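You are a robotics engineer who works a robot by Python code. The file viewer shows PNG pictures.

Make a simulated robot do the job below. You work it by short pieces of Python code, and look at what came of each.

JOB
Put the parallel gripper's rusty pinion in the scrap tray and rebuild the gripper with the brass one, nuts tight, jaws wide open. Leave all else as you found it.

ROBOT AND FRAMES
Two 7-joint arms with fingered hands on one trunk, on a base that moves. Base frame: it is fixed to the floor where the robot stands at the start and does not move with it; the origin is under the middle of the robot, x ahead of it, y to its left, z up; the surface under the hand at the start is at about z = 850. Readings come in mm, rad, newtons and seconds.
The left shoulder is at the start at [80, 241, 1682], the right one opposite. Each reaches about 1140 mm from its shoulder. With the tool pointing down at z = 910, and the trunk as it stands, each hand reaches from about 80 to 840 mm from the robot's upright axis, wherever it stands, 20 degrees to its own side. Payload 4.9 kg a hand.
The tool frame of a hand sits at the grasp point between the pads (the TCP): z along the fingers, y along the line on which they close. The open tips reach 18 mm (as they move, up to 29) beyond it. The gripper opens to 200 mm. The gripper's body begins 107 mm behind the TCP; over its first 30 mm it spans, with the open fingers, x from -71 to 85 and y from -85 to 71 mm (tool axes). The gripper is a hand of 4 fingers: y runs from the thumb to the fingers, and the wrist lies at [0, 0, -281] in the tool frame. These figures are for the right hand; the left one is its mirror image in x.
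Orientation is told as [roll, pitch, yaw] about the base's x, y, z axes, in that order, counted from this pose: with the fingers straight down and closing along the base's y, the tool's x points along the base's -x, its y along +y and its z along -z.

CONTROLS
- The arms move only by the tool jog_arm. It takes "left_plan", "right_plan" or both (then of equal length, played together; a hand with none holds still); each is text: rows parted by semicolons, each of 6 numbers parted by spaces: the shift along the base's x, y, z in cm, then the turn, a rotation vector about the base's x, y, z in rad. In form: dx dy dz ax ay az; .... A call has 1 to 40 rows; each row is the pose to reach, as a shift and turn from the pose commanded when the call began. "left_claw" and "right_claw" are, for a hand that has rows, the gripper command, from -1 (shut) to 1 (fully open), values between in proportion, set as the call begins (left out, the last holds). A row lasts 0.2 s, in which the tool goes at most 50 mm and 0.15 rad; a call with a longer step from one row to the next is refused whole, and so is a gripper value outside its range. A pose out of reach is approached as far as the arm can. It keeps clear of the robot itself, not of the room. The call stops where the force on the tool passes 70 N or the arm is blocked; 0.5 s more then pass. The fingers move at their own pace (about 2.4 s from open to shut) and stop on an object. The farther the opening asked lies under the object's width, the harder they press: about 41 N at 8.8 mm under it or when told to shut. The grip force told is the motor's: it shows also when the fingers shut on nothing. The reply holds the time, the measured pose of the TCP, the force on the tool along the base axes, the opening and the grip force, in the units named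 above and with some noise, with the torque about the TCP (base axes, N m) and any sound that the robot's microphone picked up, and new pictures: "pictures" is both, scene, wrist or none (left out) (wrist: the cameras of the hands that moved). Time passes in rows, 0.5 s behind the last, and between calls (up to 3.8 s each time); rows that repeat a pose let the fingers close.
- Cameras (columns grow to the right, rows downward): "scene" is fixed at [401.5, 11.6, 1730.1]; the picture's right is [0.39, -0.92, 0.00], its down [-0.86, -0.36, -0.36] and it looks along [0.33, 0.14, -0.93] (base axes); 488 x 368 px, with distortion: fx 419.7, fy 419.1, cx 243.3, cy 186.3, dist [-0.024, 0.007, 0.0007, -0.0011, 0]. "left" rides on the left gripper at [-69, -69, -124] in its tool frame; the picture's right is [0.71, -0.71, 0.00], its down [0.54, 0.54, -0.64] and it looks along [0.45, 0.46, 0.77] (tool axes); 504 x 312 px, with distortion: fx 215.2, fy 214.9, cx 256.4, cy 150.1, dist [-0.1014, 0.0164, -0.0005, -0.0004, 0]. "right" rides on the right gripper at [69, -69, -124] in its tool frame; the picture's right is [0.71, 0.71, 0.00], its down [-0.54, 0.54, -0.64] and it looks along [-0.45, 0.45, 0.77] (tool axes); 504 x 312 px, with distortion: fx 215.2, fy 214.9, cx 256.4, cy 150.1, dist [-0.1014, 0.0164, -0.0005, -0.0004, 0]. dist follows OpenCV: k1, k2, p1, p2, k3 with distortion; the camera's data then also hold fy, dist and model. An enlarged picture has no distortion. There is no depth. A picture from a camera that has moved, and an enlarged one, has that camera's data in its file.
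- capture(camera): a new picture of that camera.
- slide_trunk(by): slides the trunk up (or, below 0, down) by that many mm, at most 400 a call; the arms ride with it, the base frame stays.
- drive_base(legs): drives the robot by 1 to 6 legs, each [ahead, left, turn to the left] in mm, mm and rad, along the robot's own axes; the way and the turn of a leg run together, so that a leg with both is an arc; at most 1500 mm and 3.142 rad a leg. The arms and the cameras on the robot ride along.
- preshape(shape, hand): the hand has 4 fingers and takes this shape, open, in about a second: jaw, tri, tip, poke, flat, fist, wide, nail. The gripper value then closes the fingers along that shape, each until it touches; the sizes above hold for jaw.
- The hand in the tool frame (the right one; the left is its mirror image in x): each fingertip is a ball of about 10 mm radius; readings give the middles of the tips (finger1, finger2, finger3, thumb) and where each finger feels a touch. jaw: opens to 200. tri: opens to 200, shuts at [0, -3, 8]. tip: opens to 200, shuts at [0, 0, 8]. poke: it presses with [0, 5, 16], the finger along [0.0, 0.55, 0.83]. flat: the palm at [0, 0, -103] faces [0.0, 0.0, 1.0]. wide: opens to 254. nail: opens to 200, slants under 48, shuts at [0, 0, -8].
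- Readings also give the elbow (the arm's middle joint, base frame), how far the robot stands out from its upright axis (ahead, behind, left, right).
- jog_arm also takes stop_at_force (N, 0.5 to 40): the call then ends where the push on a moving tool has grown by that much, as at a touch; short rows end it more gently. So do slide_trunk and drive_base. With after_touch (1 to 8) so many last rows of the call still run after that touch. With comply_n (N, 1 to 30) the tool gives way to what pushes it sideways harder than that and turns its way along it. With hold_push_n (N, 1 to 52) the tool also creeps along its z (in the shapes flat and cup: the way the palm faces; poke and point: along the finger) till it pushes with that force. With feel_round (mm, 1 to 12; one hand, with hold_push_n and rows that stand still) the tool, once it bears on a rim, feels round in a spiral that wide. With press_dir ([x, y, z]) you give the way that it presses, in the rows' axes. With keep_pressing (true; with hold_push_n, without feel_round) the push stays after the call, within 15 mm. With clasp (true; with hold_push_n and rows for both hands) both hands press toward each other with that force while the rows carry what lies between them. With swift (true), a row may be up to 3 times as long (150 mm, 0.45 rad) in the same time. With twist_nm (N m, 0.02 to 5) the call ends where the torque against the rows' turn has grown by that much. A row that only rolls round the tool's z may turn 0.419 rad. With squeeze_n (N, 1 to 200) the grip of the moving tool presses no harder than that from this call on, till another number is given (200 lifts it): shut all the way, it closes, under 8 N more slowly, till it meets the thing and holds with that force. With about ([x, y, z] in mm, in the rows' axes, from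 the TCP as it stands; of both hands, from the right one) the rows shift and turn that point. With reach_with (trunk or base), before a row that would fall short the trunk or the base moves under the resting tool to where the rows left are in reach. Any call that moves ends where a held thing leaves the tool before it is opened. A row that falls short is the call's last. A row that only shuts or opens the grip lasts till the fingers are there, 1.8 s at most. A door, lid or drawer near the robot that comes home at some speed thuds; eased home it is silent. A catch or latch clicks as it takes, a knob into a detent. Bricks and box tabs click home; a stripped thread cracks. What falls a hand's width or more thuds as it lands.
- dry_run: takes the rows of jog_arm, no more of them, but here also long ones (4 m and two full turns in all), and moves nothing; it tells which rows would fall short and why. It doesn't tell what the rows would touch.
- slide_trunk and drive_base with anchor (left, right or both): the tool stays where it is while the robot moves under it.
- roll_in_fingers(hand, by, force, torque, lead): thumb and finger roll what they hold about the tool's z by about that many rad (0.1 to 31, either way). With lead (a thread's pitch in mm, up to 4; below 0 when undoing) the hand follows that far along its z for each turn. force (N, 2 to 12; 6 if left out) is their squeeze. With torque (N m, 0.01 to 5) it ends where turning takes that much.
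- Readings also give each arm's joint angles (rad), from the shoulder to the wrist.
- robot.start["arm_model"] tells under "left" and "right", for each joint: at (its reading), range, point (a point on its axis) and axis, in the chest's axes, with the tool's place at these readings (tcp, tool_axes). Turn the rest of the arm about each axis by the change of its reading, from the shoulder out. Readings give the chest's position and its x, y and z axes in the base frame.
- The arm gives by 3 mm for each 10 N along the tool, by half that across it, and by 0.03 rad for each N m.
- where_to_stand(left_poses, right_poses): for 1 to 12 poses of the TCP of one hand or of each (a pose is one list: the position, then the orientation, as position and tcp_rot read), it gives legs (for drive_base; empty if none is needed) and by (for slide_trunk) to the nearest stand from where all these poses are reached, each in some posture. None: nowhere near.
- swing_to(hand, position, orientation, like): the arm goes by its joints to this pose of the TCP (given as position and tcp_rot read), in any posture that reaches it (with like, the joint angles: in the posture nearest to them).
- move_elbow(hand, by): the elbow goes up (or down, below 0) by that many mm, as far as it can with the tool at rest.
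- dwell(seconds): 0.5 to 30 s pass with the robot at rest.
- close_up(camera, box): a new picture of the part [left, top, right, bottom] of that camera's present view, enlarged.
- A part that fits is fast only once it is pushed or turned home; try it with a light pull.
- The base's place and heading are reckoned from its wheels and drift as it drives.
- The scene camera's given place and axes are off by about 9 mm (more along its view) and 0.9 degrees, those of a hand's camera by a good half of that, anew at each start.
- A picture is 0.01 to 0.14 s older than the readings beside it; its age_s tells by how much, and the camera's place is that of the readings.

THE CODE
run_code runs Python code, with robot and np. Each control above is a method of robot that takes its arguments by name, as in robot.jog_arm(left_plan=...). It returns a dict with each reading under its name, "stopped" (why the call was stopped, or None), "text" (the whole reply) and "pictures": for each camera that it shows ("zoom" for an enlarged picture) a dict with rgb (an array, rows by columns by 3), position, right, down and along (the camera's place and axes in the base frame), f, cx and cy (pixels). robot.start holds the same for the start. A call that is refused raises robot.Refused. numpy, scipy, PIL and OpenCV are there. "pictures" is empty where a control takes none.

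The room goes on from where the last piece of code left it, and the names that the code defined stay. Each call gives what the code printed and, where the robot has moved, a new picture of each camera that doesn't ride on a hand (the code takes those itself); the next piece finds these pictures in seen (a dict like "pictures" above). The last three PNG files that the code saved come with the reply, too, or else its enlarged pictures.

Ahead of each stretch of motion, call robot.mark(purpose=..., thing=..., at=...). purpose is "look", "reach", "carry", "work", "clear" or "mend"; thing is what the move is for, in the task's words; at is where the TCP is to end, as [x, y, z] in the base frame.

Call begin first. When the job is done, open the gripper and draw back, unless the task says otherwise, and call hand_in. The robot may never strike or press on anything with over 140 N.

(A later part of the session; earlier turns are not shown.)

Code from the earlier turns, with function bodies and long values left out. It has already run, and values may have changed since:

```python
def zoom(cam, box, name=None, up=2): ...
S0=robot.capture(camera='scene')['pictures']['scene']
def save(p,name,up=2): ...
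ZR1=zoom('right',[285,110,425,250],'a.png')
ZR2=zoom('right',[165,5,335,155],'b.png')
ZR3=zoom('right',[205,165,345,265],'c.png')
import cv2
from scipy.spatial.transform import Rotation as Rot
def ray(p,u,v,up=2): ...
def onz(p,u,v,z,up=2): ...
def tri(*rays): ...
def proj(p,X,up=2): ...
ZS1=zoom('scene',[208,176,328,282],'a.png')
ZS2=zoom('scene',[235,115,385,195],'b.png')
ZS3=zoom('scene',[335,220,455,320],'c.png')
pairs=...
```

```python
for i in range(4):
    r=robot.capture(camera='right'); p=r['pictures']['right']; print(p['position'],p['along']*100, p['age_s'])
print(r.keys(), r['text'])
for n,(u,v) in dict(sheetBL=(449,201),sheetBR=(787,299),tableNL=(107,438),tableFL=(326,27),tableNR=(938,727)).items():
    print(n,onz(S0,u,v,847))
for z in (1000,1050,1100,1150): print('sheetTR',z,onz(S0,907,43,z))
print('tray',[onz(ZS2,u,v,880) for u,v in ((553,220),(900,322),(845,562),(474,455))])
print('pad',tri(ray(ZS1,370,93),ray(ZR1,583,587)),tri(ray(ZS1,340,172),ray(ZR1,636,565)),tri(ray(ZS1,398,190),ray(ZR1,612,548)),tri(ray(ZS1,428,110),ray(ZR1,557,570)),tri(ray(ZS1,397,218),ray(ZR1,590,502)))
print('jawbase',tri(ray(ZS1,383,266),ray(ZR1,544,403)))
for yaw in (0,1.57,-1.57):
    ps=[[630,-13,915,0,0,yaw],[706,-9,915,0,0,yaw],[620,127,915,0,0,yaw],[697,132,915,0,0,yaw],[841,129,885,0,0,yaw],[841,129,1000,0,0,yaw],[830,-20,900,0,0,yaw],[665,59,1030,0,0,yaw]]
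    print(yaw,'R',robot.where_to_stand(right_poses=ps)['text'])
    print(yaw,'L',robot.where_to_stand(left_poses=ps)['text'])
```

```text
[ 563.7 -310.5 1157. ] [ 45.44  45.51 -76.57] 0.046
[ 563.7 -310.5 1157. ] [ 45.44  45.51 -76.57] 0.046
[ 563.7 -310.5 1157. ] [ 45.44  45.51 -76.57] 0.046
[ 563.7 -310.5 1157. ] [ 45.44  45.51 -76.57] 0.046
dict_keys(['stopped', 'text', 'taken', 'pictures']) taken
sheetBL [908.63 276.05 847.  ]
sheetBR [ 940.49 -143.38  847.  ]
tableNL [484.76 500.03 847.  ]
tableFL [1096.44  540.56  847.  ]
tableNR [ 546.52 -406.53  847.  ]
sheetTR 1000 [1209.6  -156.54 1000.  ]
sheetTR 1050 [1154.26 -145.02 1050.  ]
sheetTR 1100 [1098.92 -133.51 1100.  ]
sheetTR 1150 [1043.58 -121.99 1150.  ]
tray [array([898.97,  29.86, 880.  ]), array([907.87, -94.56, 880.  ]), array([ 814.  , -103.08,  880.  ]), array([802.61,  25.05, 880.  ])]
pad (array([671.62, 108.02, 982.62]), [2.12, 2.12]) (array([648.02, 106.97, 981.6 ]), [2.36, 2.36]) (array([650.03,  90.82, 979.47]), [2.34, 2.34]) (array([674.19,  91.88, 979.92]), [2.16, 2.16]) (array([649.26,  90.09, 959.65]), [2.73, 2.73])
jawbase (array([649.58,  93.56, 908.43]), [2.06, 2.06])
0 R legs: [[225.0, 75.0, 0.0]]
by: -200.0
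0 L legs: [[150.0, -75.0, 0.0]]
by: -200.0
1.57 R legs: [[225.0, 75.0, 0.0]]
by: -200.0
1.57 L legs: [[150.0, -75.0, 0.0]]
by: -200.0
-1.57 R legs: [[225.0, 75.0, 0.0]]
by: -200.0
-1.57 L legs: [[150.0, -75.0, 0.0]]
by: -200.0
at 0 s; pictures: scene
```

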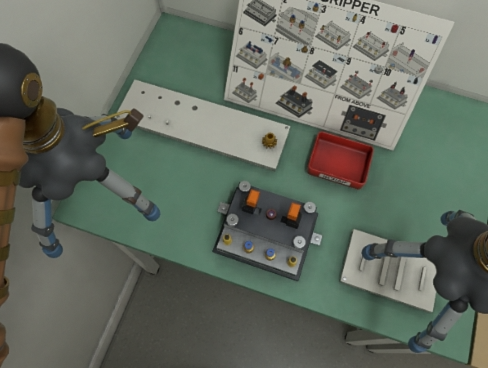

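```python
st=robot.start
def rowtxt(rows): return '; '.join(' '.join(f'{x:.4f}' for x in r) for r in rows)
for h in ('right','left'):
    P=np.array(st[h+'_position'])
    for tgt in ([630,-13,915],[706,-9,915],[697,132,915],[841,129,885],[850,-35,890]):
        for yaw in (0,1.57,-1.57):
            d=(np.array(tgt)-P)/10
            r=robot.dry_run(**{h+'_plan':rowtxt([[*d,0,0,yaw]])})
            print(h,tgt,yaw,r['text'].replace('\n',' | '))
```

```text
): [[587.0, 133.0, 908.0], [697.0, 242.0, 908.0], [805.0, 133.0, 908.0], [696.0, 23.0, 908.0]]
right [697, 132, 915] 1.57 right hand would fall short: row 1 (row 1: the arm is stretched; short by 7.0 mm and 0.017 rad; the last pose is in reach with the trunk moved by -150.0 mm; with reach_with the robot looks for a place from which the rows are in reach) | right fingertips at the last pose, as now bent (base frame): [[696.0, 24.0, 908.0], [587.0, 133.0, 908.0], [697.0, 242.0, 908.0], [806.0, 132.0, 908.0]]
right [697, 132, 915] -1.57 right hand would fall short: row 1 (row 1: the arm is stretched; short by 7.0 mm and 0.017 rad; the last pose is in reach with the trunk moved by -150.0 mm; with reach_with the robot looks for a place from which the rows are in reach) | right fingertips at the last pose, as now bent (base frame): [[696.0, 242.0, 908.0], [805.0, 133.0, 908.0], [696.0, 24.0, 908.0], [586.0, 133.0, 908.0]]
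right [841, 129, 885] 0 right hand would fall short: row 1 (row 1: the arm is stretched; short by 157.0 mm and 0.0 rad; the last pose is in reach with the trunk moved by -350.0 mm; with reach_with the robot looks for a place from which the rows are in reach) | right fingertips at the last pose, as now bent (base frame): [[731.0, 130.0, 878.0], [841.0, 239.0, 878.0], [949.0, 130.0, 878.0], [840.0, 20.0, 878.0]]
right [841, 129, 885] 1.57 right hand would fall short: row 1 (row 1: the arm is stretched; short by 157.0 mm and 0.559 rad; the last pose is in reach with the trunk moved by -350.0 mm; with reach_with the robot looks for a place from which the rows are in reach) | right fingertips at the last pose, as now bent (base frame): [[840.0, 21.0, 878.0], [731.0, 130.0, 878.0], [841.0, 239.0, 878.0], [950.0, 129.0, 878.0]]
right [841, 129, 885] -1.57 right hand would fall short: row 1 (row 1: the arm is stretched; short by 157.0 mm and 0.559 rad; the last pose is in reach with the trunk moved by -350.0 mm; with reach_with the robot looks for a place from which the rows are in reach) | right fingertips at the last pose, as now bent (base frame): [[840.0, 239.0, 878.0], [949.0, 130.0, 878.0], [840.0, 21.0, 878.0], [730.0, 130.0, 878.0]]
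right [850, -35, 890] 0 right hand would fall short: row 1 (row 1: the arm is stretched; short by 93.0 mm and 0.0 rad; the last pose is in reach with the trunk moved by -200.0 mm; with reach_with the robot looks for a place from which the rows are in reach) | right fingertips at the last pose, as now bent (base frame): [[740.0, -34.0, 883.0], [850.0, 75.0, 883.0], [958.0, -34.0, 883.0], [849.0, -144.0, 883.0]]
right [850, -35, 890] 1.57 right hand would fall short: row 1 (row 1: the arm is stretched; short by 93.0 mm and 0.419 rad; the last pose is in reach with the trunk moved by -200.0 mm; with reach_with the robot looks for a place from which the rows are in reach) | right fingertips at the last pose, as now bent (base frame): [[849.0, -143.0, 883.0], [740.0, -34.0, 883.0], [850.0, 75.0, 883.0], [959.0, -35.0, 883.0]]
right [850, -35, 890] -1.57 right hand would fall short: row 1 (row 1: the arm is stretched; short by 92.0 mm and 0.419 rad; the last pose is in reach with the trunk moved by -200.0 mm; with reach_with the robot looks for a place from which the rows are in reach) | right fingertips at the last pose, as now bent (base frame): [[849.0, 75.0, 883.0], [958.0, -34.0, 883.0], [849.0, -143.0, 883.0], [739.0, -34.0, 883.0]]
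left [630, -13, 915] 0 every row is in reach | left fingertips at the last pose, as now bent (base frame): [[739.0, -13.0, 908.0], [629.0, 97.0, 908.0], [519.0, -13.0, 908.0], [629.0, -123.0, 908.0]]
left [630, -13, 915] 1.57 every row is in reach | left fingertips at the last pose, as now bent (base frame): [[629.0, 97.0, 908.0], [519.0, -13.0, 908.0], [629.0, -123.0, 908.0], [739.0, -13.0, 908.0]]
left [630, -13, 915] -1.57 every row is in reach | left fingertips at the last pose, as now bent (base frame): [[629.0, -123.0, 908.0], [739.0, -13.0, 908.0], [629.0, 97.0, 908.0], [519.0, -13.0, 908.0]]
left [706, -9, 915] 0 every row is in reach | left fingertips at the last pose, as now bent (base frame): [[815.0, -9.0, 908.0], [705.0, 101.0, 908.0], [595.0, -9.0, 908.0], [705.0, -119.0, 908.0]]
left [706, -9, 915] 1.57 left hand would fall short: row 1 (row 1: joint 7 at its end (1 is at the shoulder); short by 4.0 mm and 0.017 rad; another posture of the arm reaches the last pose; with reach_with the robot looks for a place from which the rows are in reach) | left fingertips at the last pose, as now bent (base frame): [[705.0, 101.0, 908.0], [595.0, -9.0, 908.0], [705.0, -119.0, 908.0], [815.0, -9.0, 908.0]]
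left [706, -9, 915] -1.57 every row is in reach | left fingertips at the last pose, as now bent (base frame): [[705.0, -119.0, 908.0], [815.0, -9.0, 908.0], [705.0, 101.0, 908.0], [595.0, -9.0, 908.0]]
left [697, 132, 915] 0 every row is in reach | left fingertips at the last pose, as now bent (base frame): [[806.0, 132.0, 908.0], [696.0, 242.0, 908.0], [586.0, 132.0, 908.0], [696.0, 22.0, 908.0]]
left [697, 132, 915] 1.57 every row is in reach | left fingertips at the last pose, as now bent (base frame): [[696.0, 242.0, 908.0], [586.0, 132.0, 908.0], [696.0, 22.0, 908.0], [806.0, 132.0, 908.0]]
left [697, 132, 915] -1.57 every row is in reach | left fingertips at the last pose, as now bent (base frame): [[696.0, 22.0, 908.0], [806.0, 132.0, 908.0], [696.0, 242.0, 908.0], [586.0, 132.0, 908.0]]
left [841, 129, 885] 0 left hand would fall short: row 1 (row 1: the arm is stretched; short by 66.0 mm and 0.0 rad; the last pose is in reach with the trunk moved by -150.0 mm; with reach_with the robot looks for a place from which the rows are in reach) | left fingertips at the last pose, as now bent (base frame): [[950.0, 129.0, 878.0], [840.0, 239.0, 878.0], [730.0, 129.0, 878.0], [840.0, 19.0, 878.0]]
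left [841, 129, 885] 1.57 left hand would fall short: row 1 (row 1: joint 7 at its end (1 is at the shoulder); short by 67.0 mm and 0.244 rad; the last pose is in reach with the trunk moved by -150.0 mm; with reach_with the robot looks for a place from which the rows are in reach) | left fingertips at the last pose, as now bent (base frame): [[840.0, 239.0, 878.0], [730.0, 129.0, 878.0], [840.0, 19.0, 878.0], [950.0, 129.0, 878.0]]
left [841, 129, 885] -1.57 left hand would fall short: row 1 (row 1: the arm is stretched; short by 67.0 mm and 0.244 rad; the last pose is in reach with the trunk moved by -150.0 mm; with reach_with the robot looks for a place from which the rows are in reach) | left fingertips at the last pose, as now bent (base frame): [[840.0, 19.0, 878.0], [950.0, 129.0, 878.0], [840.0, 239.0, 878.0], [730.0, 129.0, 878.0]]
left [850, -35, 890] 0 left hand would fall short: row 1 (row 1: the arm is stretched; short by 114.0 mm and 0.0 rad; the last pose is in reach with the trunk moved by -250.0 mm; with reach_with the robot looks for a place from which the rows are in reach) | left fingertips at the last pose, as now bent (base frame): [[959.0, -35.0, 883.0], [849.0, 75.0, 883.0], [739.0, -35.0, 883.0], [849.0, -145.0, 883.0]]
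left [850, -35, 890] 1.57 left hand would fall short: row 1 (row 1: joint 7 at its end (1 is at the shoulder); short by 114.0 mm and 0.332 rad; the last pose is in reach with the trunk moved by -250.0 mm; with reach_with the robot looks for a place from which the rows are in reach) | left fingertips at the last pose, as now bent (base frame): [[849.0, 75.0, 883.0], [739.0, -35.0, 883.0], [849.0, -145.0, 883.0], [959.0, -35.0, 883.0]]
left [850, -35, 890] -1.57 left hand would fall short: row 1 (row 1: the arm is stretched; short by 114.0 mm and 0.332 rad; the last pose is in reach with the trunk moved by -250.0 mm; with reach_with the robot looks for a place from which the rows are in reach) | left fingertips at the last pose, as now bent (base frame): [[849.0, -145.0, 883.0], [959.0, -35.0, 883.0], [849.0, 75.0, 883.0], [739.0, -35.0, 883.0]]
at 0 s; pictures: scene
```

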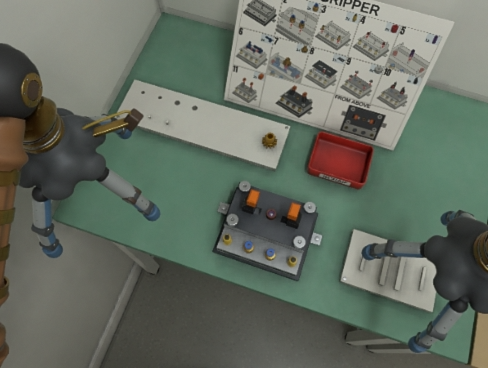

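```python
zoom('left',[50,0,134,52],'a.png')
zoom('right',[330,175,414,250],'b.png')
zoom('scene',[236,180,316,240],'c.png')
```

```text
at 0 s; pictures: a.png, b.png, c.png
```

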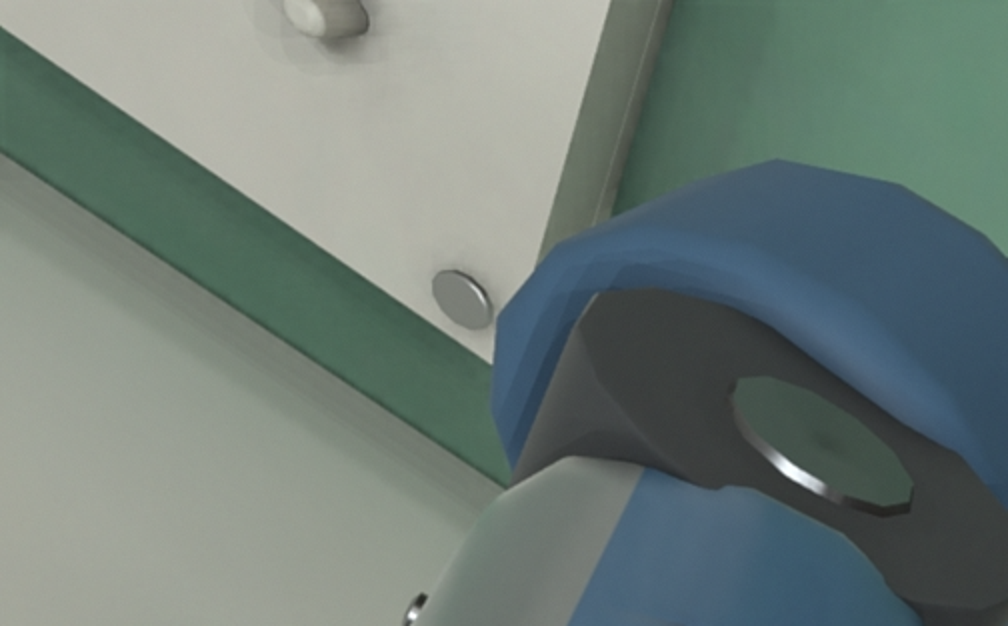

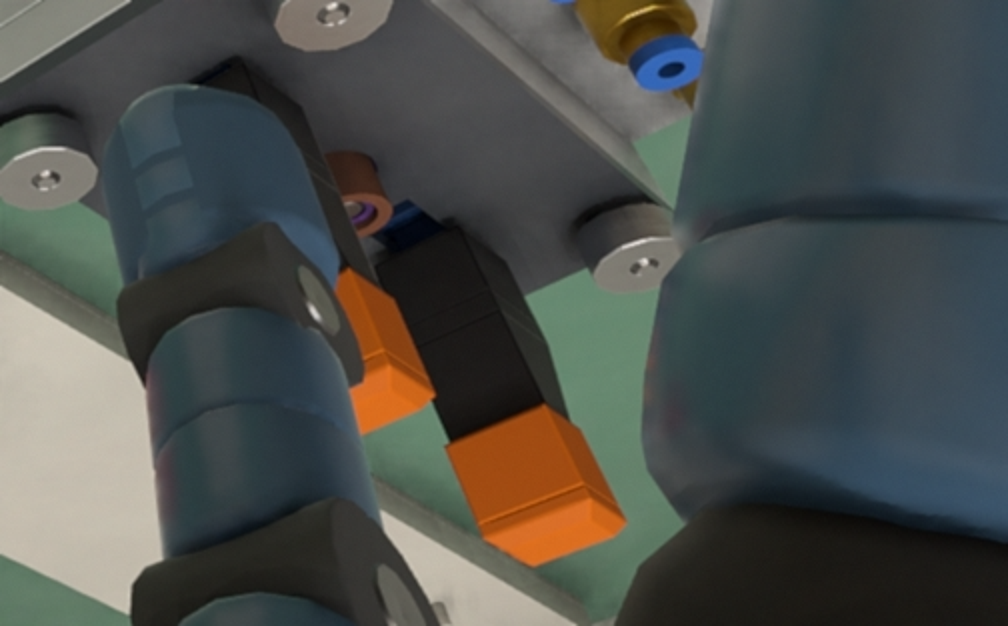

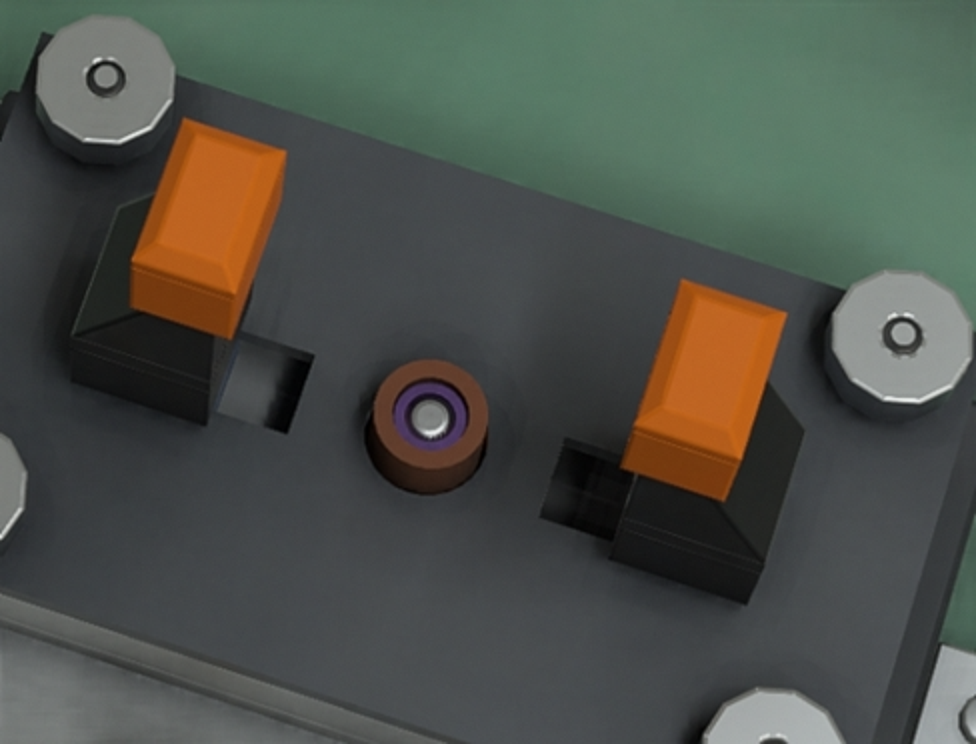

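```python
robot.mark(purpose='reach', thing="parallel gripper", at=[719,283,1095])
r=robot.drive_base(legs=[[180,-50,0]])
print(r['text'])
last=r
L1=robot.capture(camera='left')['pictures']['left']
R1=robot.capture(camera='right')['pictures']['right']
S1=robot.capture(camera='scene')['pictures']['scene']
save(L1,'a.png');save(R1,'b.png')
print(S1['position'],L1['position'],R1['position'])
```

```text
t: 2.5
left_position: [719.6, 283.9, 1095.3]
left_tcp_rot: [0.001, 0.004, -0.001]
left_wrist_force: [-0.3, 1.1, 0.2]
left_torque: [0.02, -0.01, 0.01]
left_width: 200.1
left_gripper_force: 0.1
left_shape: jaw
left_fingertips: [[-110.2, -0.6, 8.0], [-0.2, 110.3, 7.9], [109.4, 0.0, 7.3], [-0.1, -109.9, 8.6]]
left_joint angles: [0.175, 0.072, 0.028, 1.944, -0.002, -2.014, 1.368]
left_elbow: [329.3, 206.1, 1237.9]
right_position: [814.2, -291.1, 1032.6]
right_tcp_rot: [0.0, 0.001, -0.001]
right_wrist_force: [0.5, 0.1, -0.3]
right_torque: [-0.03, -0.01, 0.05]
right_width: 200.0
right_gripper_force: 0.1
right_shape: jaw
right_fingertips: [[108.8, 0.1, 8.9], [0.1, 109.4, 8.3], [-108.8, 0.0, 7.9], [-0.1, -109.8, 8.8]]
right_joint angles: [0.744, 1.346, -2.192, 1.602, 1.272, -0.976, -0.546]
right_elbow: [599.6, -560.4, 1557.4]
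trunk travel left (down, up): [-700.0, 140.0]
robot x, y, heading: [183.2, -51.9, 0.002]
stands out: [754.0, 300.0, 453.0, 599.0]
chest position: [187.7, -50.9, 1680.9]
chest axes: [[1.0, 0.0007, -0.005], [-0.0007, 1.0, 0.0007], [0.005, -0.0007, 1.0]]
[ 401.5   11.6 1730.1] [ 789.9  214.2 1218.8] [ 745.2 -360.  1156.9]
at 3 s; pictures: scene, a.png, b.png
```

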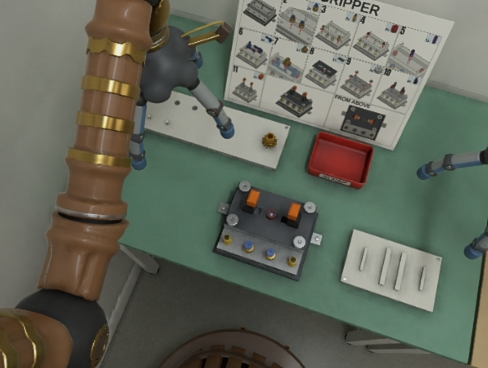

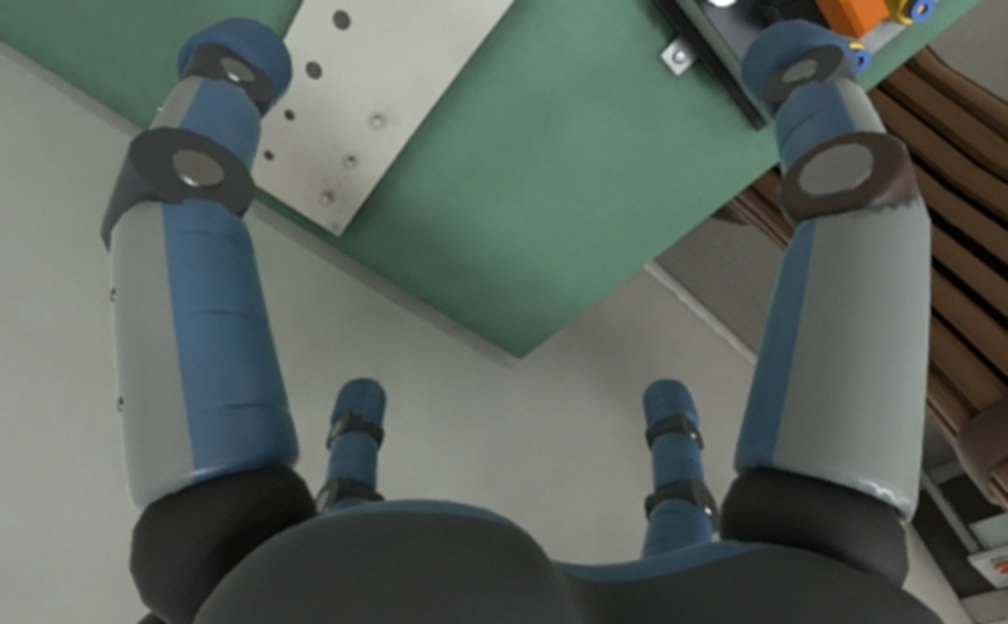

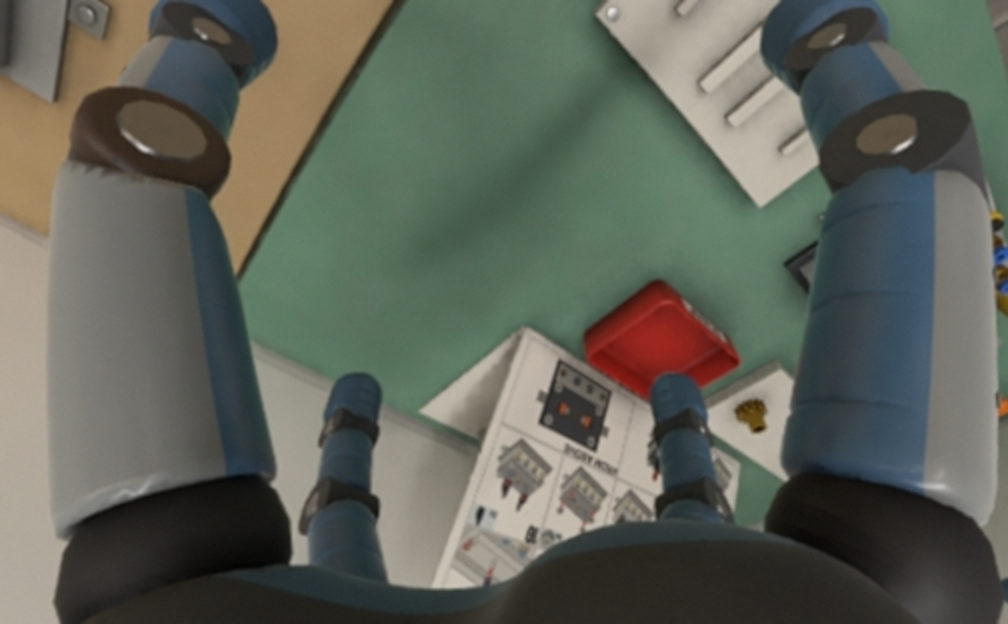

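```python
ZL1a=zoom('left',[310,0,490,70],'a.png')
ZL1b=zoom('left',[120,0,270,125],'b.png')
ZR4=zoom('right',[280,0,430,230],'c.png')
robot.mark(purpose='reach', thing="left jaw", at=[661,104,1020])
r=robot.preshape(shape='tip',hand='left')
print(r['text'])
```

```text
t: 3.4
left_position: [717.6, 283.8, 1096.3]
left_tcp_rot: [0.001, 0.002, -0.001]
left_wrist_force: [0.1, -0.3, 0.4]
left_torque: [-0.01, 0.01, 0.02]
left_width: 200.1
left_gripper_force: 0.0
left_shape: tip
left_fingertips: [[-142.6, 0.0, -10.8], [-0.2, 110.3, 7.9], [143.6, -0.2, -11.1], [-0.1, -109.9, 8.6]]
left_joint angles: [0.175, 0.072, 0.028, 1.944, -0.002, -2.014, 1.368]
left_elbow: [329.3, 206.1, 1237.9]
right_position: [810.9, -291.3, 1033.9]
right_tcp_rot: [0.0, 0.001, -0.001]
right_wrist_force: [-0.5, -0.2, 0.7]
right_torque: [0.01, 0.0, 0.0]
right_width: 200.0
right_gripper_force: 0.1
right_shape: jaw
right_fingertips: [[108.8, 0.1, 8.9], [0.1, 109.4, 8.3], [-108.8, 0.0, 7.9], [-0.1, -109.8, 8.8]]
right_joint angles: [0.744, 1.346, -2.192, 1.602, 1.272, -0.976, -0.546]
right_elbow: [599.6, -560.4, 1557.4]
trunk travel left (down, up): [-700.0, 140.0]
robot x, y, heading: [183.0, -51.8, 0.002]
stands out: [753.0, 300.0, 454.0, 598.0]
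chest position: [185.2, -50.9, 1680.7]
chest axes: [[1.0, 0.0008, -0.0039], [-0.0008, 1.0, 0.0006], [0.0039, -0.0006, 1.0]]
at 3 s; pictures: scene, a.png, b.png, c.png
```

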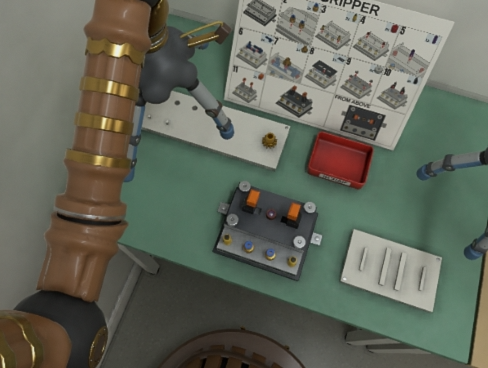

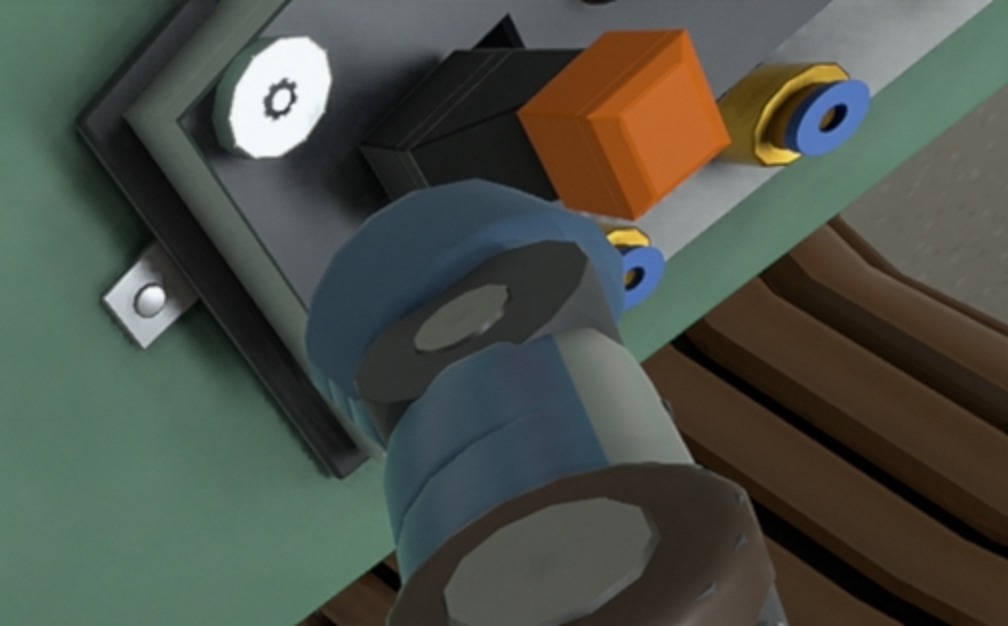

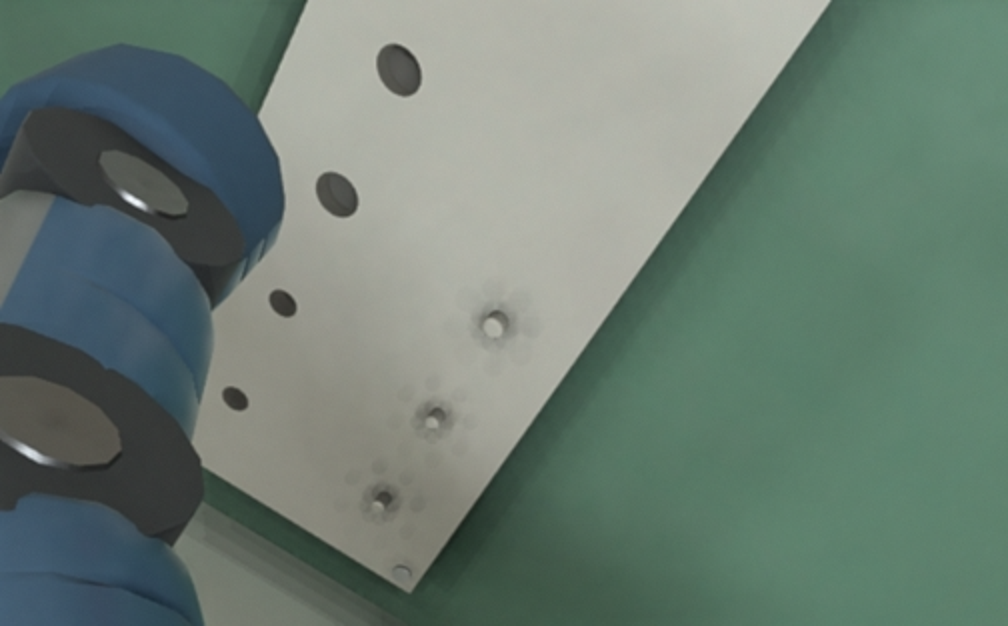

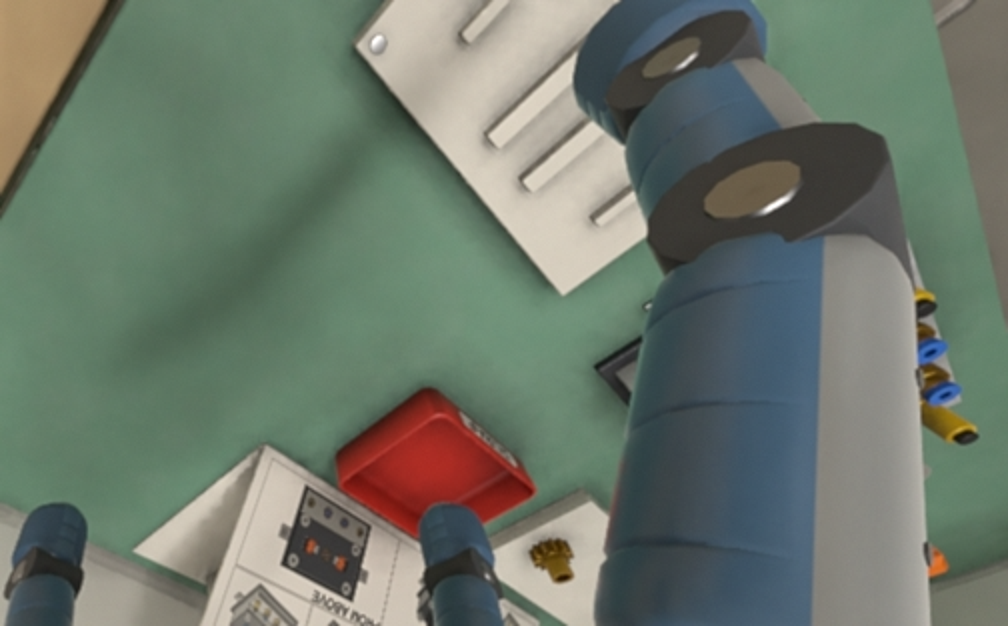

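```python
print(tri(ray(ZS1,323,69),ray(ZL1a,280,98)), tri(ray(ZS1,171,220),ray(ZL1a,150,298)), tri(ray(ZS1,506,537),ray(ZL1a,833,118)))
D0=np.diag([-1.,1,-1])
def Rtool(rpy): return Rot.from_euler('xyz',rpy).as_matrix()@D0
cmd={'left':dict(p=np.array([719.0,283.5,1095.4]),R=Rot.identity()),'right':dict(p=np.array([812.5,-291.8,1033.5]),R=Rot.identity())}
hist=[]
def asR(y): return y if isinstance(y,Rot) else Rot.from_euler('z',y)
def path_rows(h,wps,v=40.,w=0.13,blend=0.,ease=True,minrows=1):
    """wps: list of (pos,yaw). returns list of (pos,Rot) samples, smooth through waypoints"""
    P=[cmd[h]['p']]+[np.array(p,float) for p,_ in wps]
    Rs=[cmd[h]['R']]+[asR(y) for _,y in wps]
    rv=[np.zeros(3)]
    for a,b in zip(Rs[:-1],Rs[1:]): rv.append(rv[-1]+(b*a.inv()).as_rotvec())
    Q=np.hstack([np.array(P),np.array(rv)])
    pts=[Q[0]]
    for i in range(1,len(Q)-1):
        a,b,c=Q[i-1],Q[i],Q[i+1]
        la=np.linalg.norm((b-a)[:3]);lc=np.linalg.norm((c-b)[:3])
        if blend>0 and la>1 and lc>1:
            s=b+(a-b)*min(blend/la,0.5);e=b+(c-b)*min(blend/lc,0.5)
            for t in np.linspace(0,1,12): pts.append((1-t)**2*s+2*t*(1-t)*b+t*t*e)
        else: pts.append(b)
    pts.append(Q[-1]);pts=np.array(pts)
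    d=np.diff(pts,axis=0);cost=np.maximum(np.linalg.norm(d[:,:3],axis=1)/v,np.linalg.norm(d[:,3:],axis=1)/w)+1e-9
    S=np.r_[0,np.cumsum(cost)]
    n=max(int(np.ceil(S[-1]+(2 if ease and S[-1]>1.5 else 0))),minrows,1)
    wt=np.ones(n)
    if ease and n>=4: wt[[0,-1]]=0.33; wt[[1,-2]]=0.67
    s=np.cumsum(wt)/wt.sum()*S[-1]
    out=np.array([np.interp(s,S,pts[:,k]) for k in range(6)]).T
    return [(o[:3],Rot.from_rotvec(o[3:])*cmd[h]['R']) for o in out[:-1]]+[(P[-1],Rs[-1])]
def totxt(h,samples):
    return rowtxt([[*((p-cmd[h]['p'])/10),*(R*cmd[h]['R'].inv()).as_rotvec()] for p,R in samples])
def brief(r,h):
    ks=['position','tcp_rot','wrist_force','torque','width','gripper_force','fingertips']
    s=f"t={r['t']} stopped={r['stopped']} cmd={cmd[h]['p']} "+' '.join(f"{k}={r.get(h+'_'+k)}" for k in ks)
    std=('t:','left_','right_','trunk travel','robot x','stands out','chest ')
    extra=[l for l in r['text'].split('\n') if (not l.startswith(std)) or (l.startswith(h) and l.split(':')[0][len(h)+1:] not in ks+['shape','joint angles','elbow'])]
    print(s, *extra, sep='\n   ')
def claw(wd): return float(np.clip(-1+2*wd/200,-1,1))
def go(h,wps,width=None,hold=0,v=40.,w=0.13,blend=0.,ease=True,quiet=False,minrows=1,**kw):
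    global last
    sm=path_rows(h,wps,v,w,blend,ease,minrows); sm=sm+[sm[-1]]*hold
    a={h+'_plan':totxt(h,sm)}
    if width is not None: a[h+'_claw']=claw(width)
    r=robot.jog_arm(**a,**kw); last=r
    cmd[h]=dict(p=sm[-1][0].copy(),R=sm[-1][1])
    hist.append((h,cmd[h]['p'].copy(),r))
    if not quiet: brief(r,h)
    return r
def dry(h,wps,**k):
    sm=path_rows(h,wps,**k); return robot.dry_run(**{h+'_plan':totxt(h,sm)})['text'].split('\n')[0]
TH=np.radians(3.7); YL=TH-np.pi/2
wp=[([661,106,1022],YL)]
print(dry('left',wp))
r=go('left',wp,width=56)
print(r['text'])
L2=robot.capture(camera='left')['pictures']['left'];save(L2,'a.png')
```

```text
(array([694.24, 131.68, 918.68]), [0.59, 0.59]) (array([653.55, 166.09, 849.28]), [0.85, 0.85]) (array([587.94,  30.96, 904.27]), [0.26, 0.26])
every row is in reach
t=7.3 stopped=None cmd=[ 661.  106. 1022.] position=[658.6, 107.6, 1023.2] tcp_rot=[0.001, 0.006, -1.497] wrist_force=[-0.6, 0.0, -0.2] torque=[-0.02, -0.01, 0.01] width=55.6 gripper_force=0.1 fingertips=[[-145.4, -0.4, -12.7], [-0.4, 37.7, 8.4], [144.9, -0.1, -12.5], [0.7, -38.6, 8.1]]
   left joints allow a turn about the tool's z of: [3.316, -2.793]
t: 7.3
left_position: [658.6, 107.6, 1023.2]
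left_tcp_rot: [0.001, 0.006, -1.497]
left_wrist_force: [-0.6, 0.0, -0.2]
left_torque: [-0.02, -0.01, 0.01]
left_width: 55.6
left_gripper_force: 0.1
left_shape: tip
left_fingertips: [[-145.4, -0.4, -12.7], [-0.4, 37.7, 8.4], [144.9, -0.1, -12.5], [0.7, -38.6, 8.1]]
left_joint angles: [-0.04, -0.101, -0.157, 1.95, -0.021, -1.847, 0.262]
left_elbow: [253.6, 185.3, 1234.7]
right_position: [811.0, -291.8, 1033.7]
right_tcp_rot: [0.002, 0.001, -0.001]
right_wrist_force: [0.3, 0.7, 0.5]
right_torque: [-0.01, -0.01, -0.02]
right_width: 200.0
right_gripper_force: 0.1
right_shape: jaw
right_fingertips: [[108.8, 0.1, 8.9], [0.1, 109.4, 8.3], [-108.8, 0.0, 7.9], [-0.1, -109.8, 8.8]]
right_joint angles: [0.742, 1.344, -2.192, 1.6, 1.274, -0.976, -0.548]
right_elbow: [599.2, -554.2, 1556.2]
left joints allow a turn about the tool's z of: [3.316, -2.793]
trunk travel left (down, up): [-700.0, 140.0]
robot x, y, heading: [183.0, -51.8, 0.002]
stands out: [753.0, 300.0, 320.0, 599.0]
chest position: [184.9, -50.9, 1681.4]
chest axes: [[1.0, 0.0008, -0.0036], [-0.0007, 1.0, 0.001], [0.0036, -0.001, 1.0]]
at 7 s; pictures: scene, a.png
```

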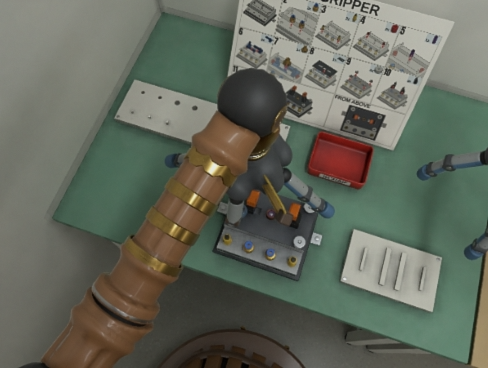

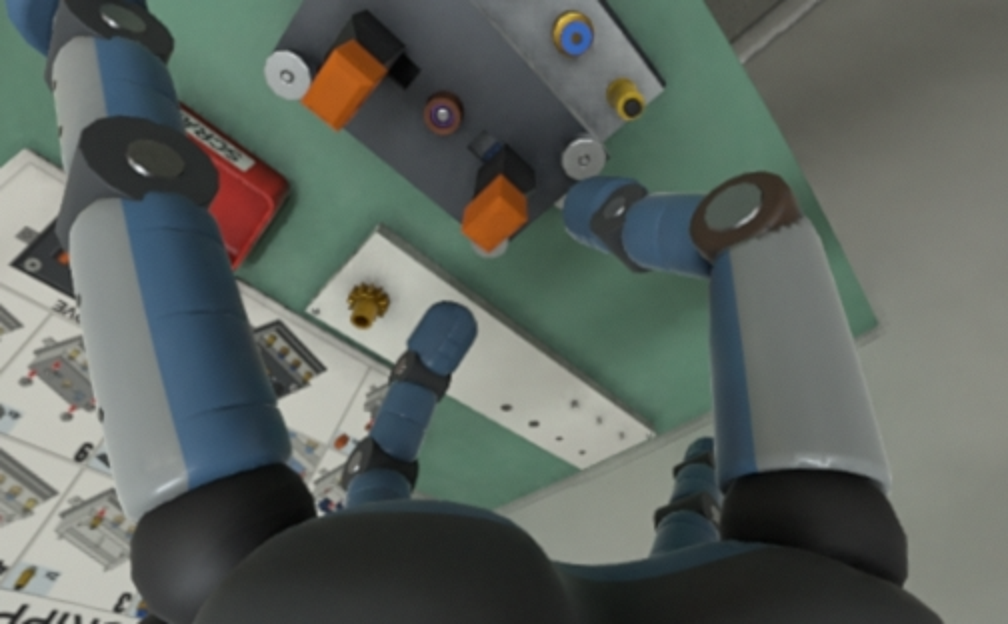

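```python
Z2a=zoom('left',[125,0,235,72],'a.png')
Z2b=zoom('left',[225,55,335,130],'b.png')
Z2c=zoom('left',[235,0,345,70],'c.png')
```

```text
at 7 s; pictures: a.png, b.png, c.png
```

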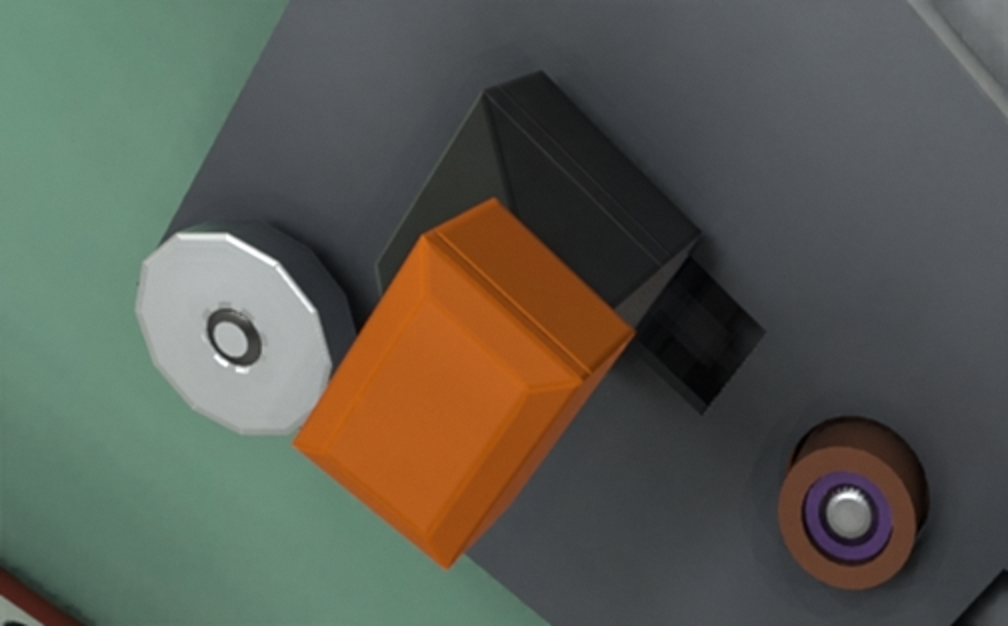

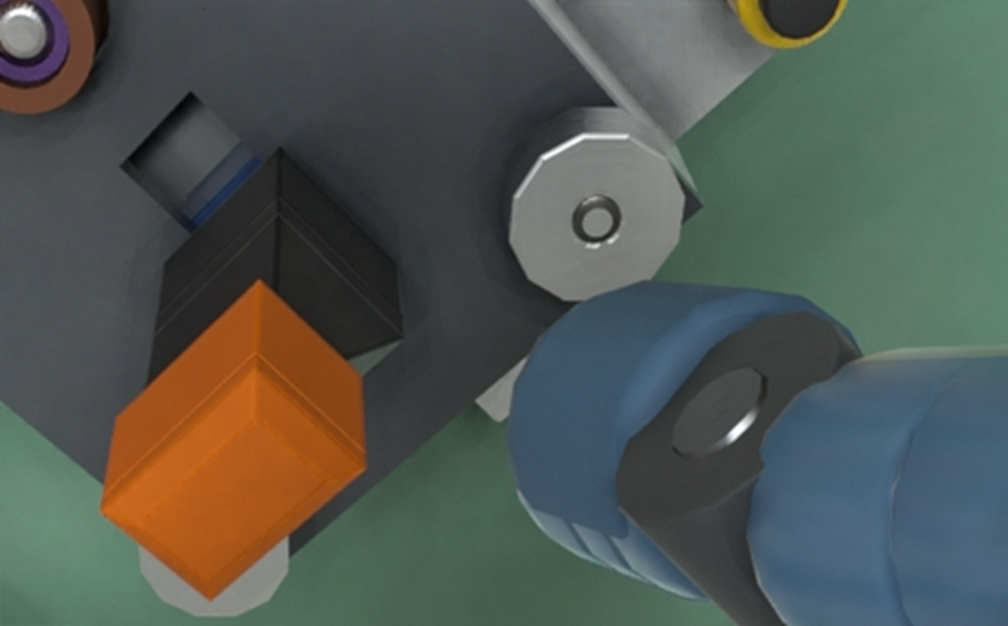

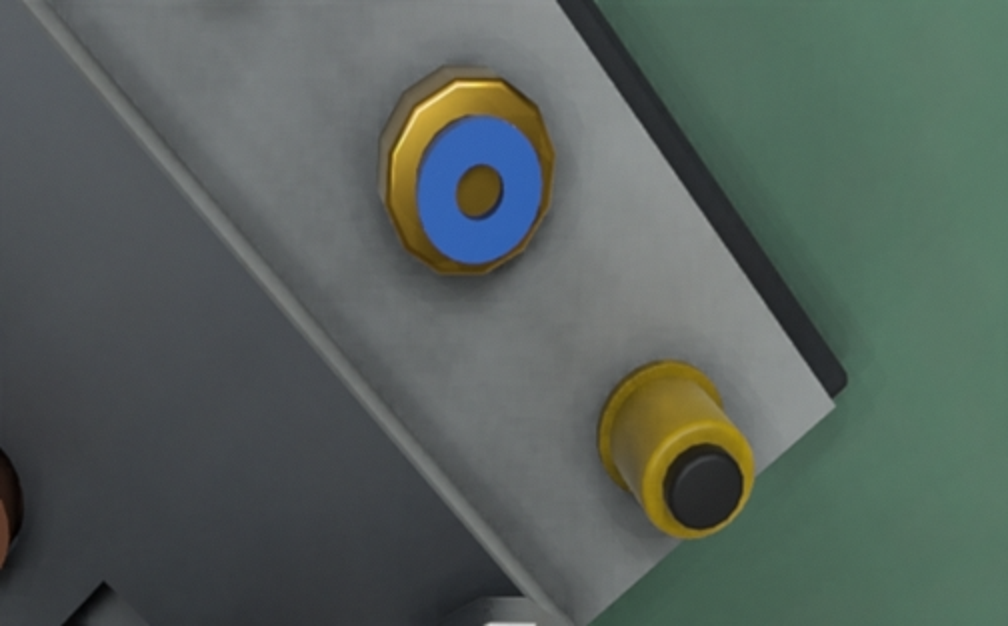

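```python
Z2d=zoom('left',[145,110,255,185],'a.png')
Z2e=zoom('left',[235,170,345,240],'b.png')
ZS4=zoom('scene',[105,72,225,160],'c.png')
```

```text
at 7 s; pictures: a.png, b.png, c.png
```

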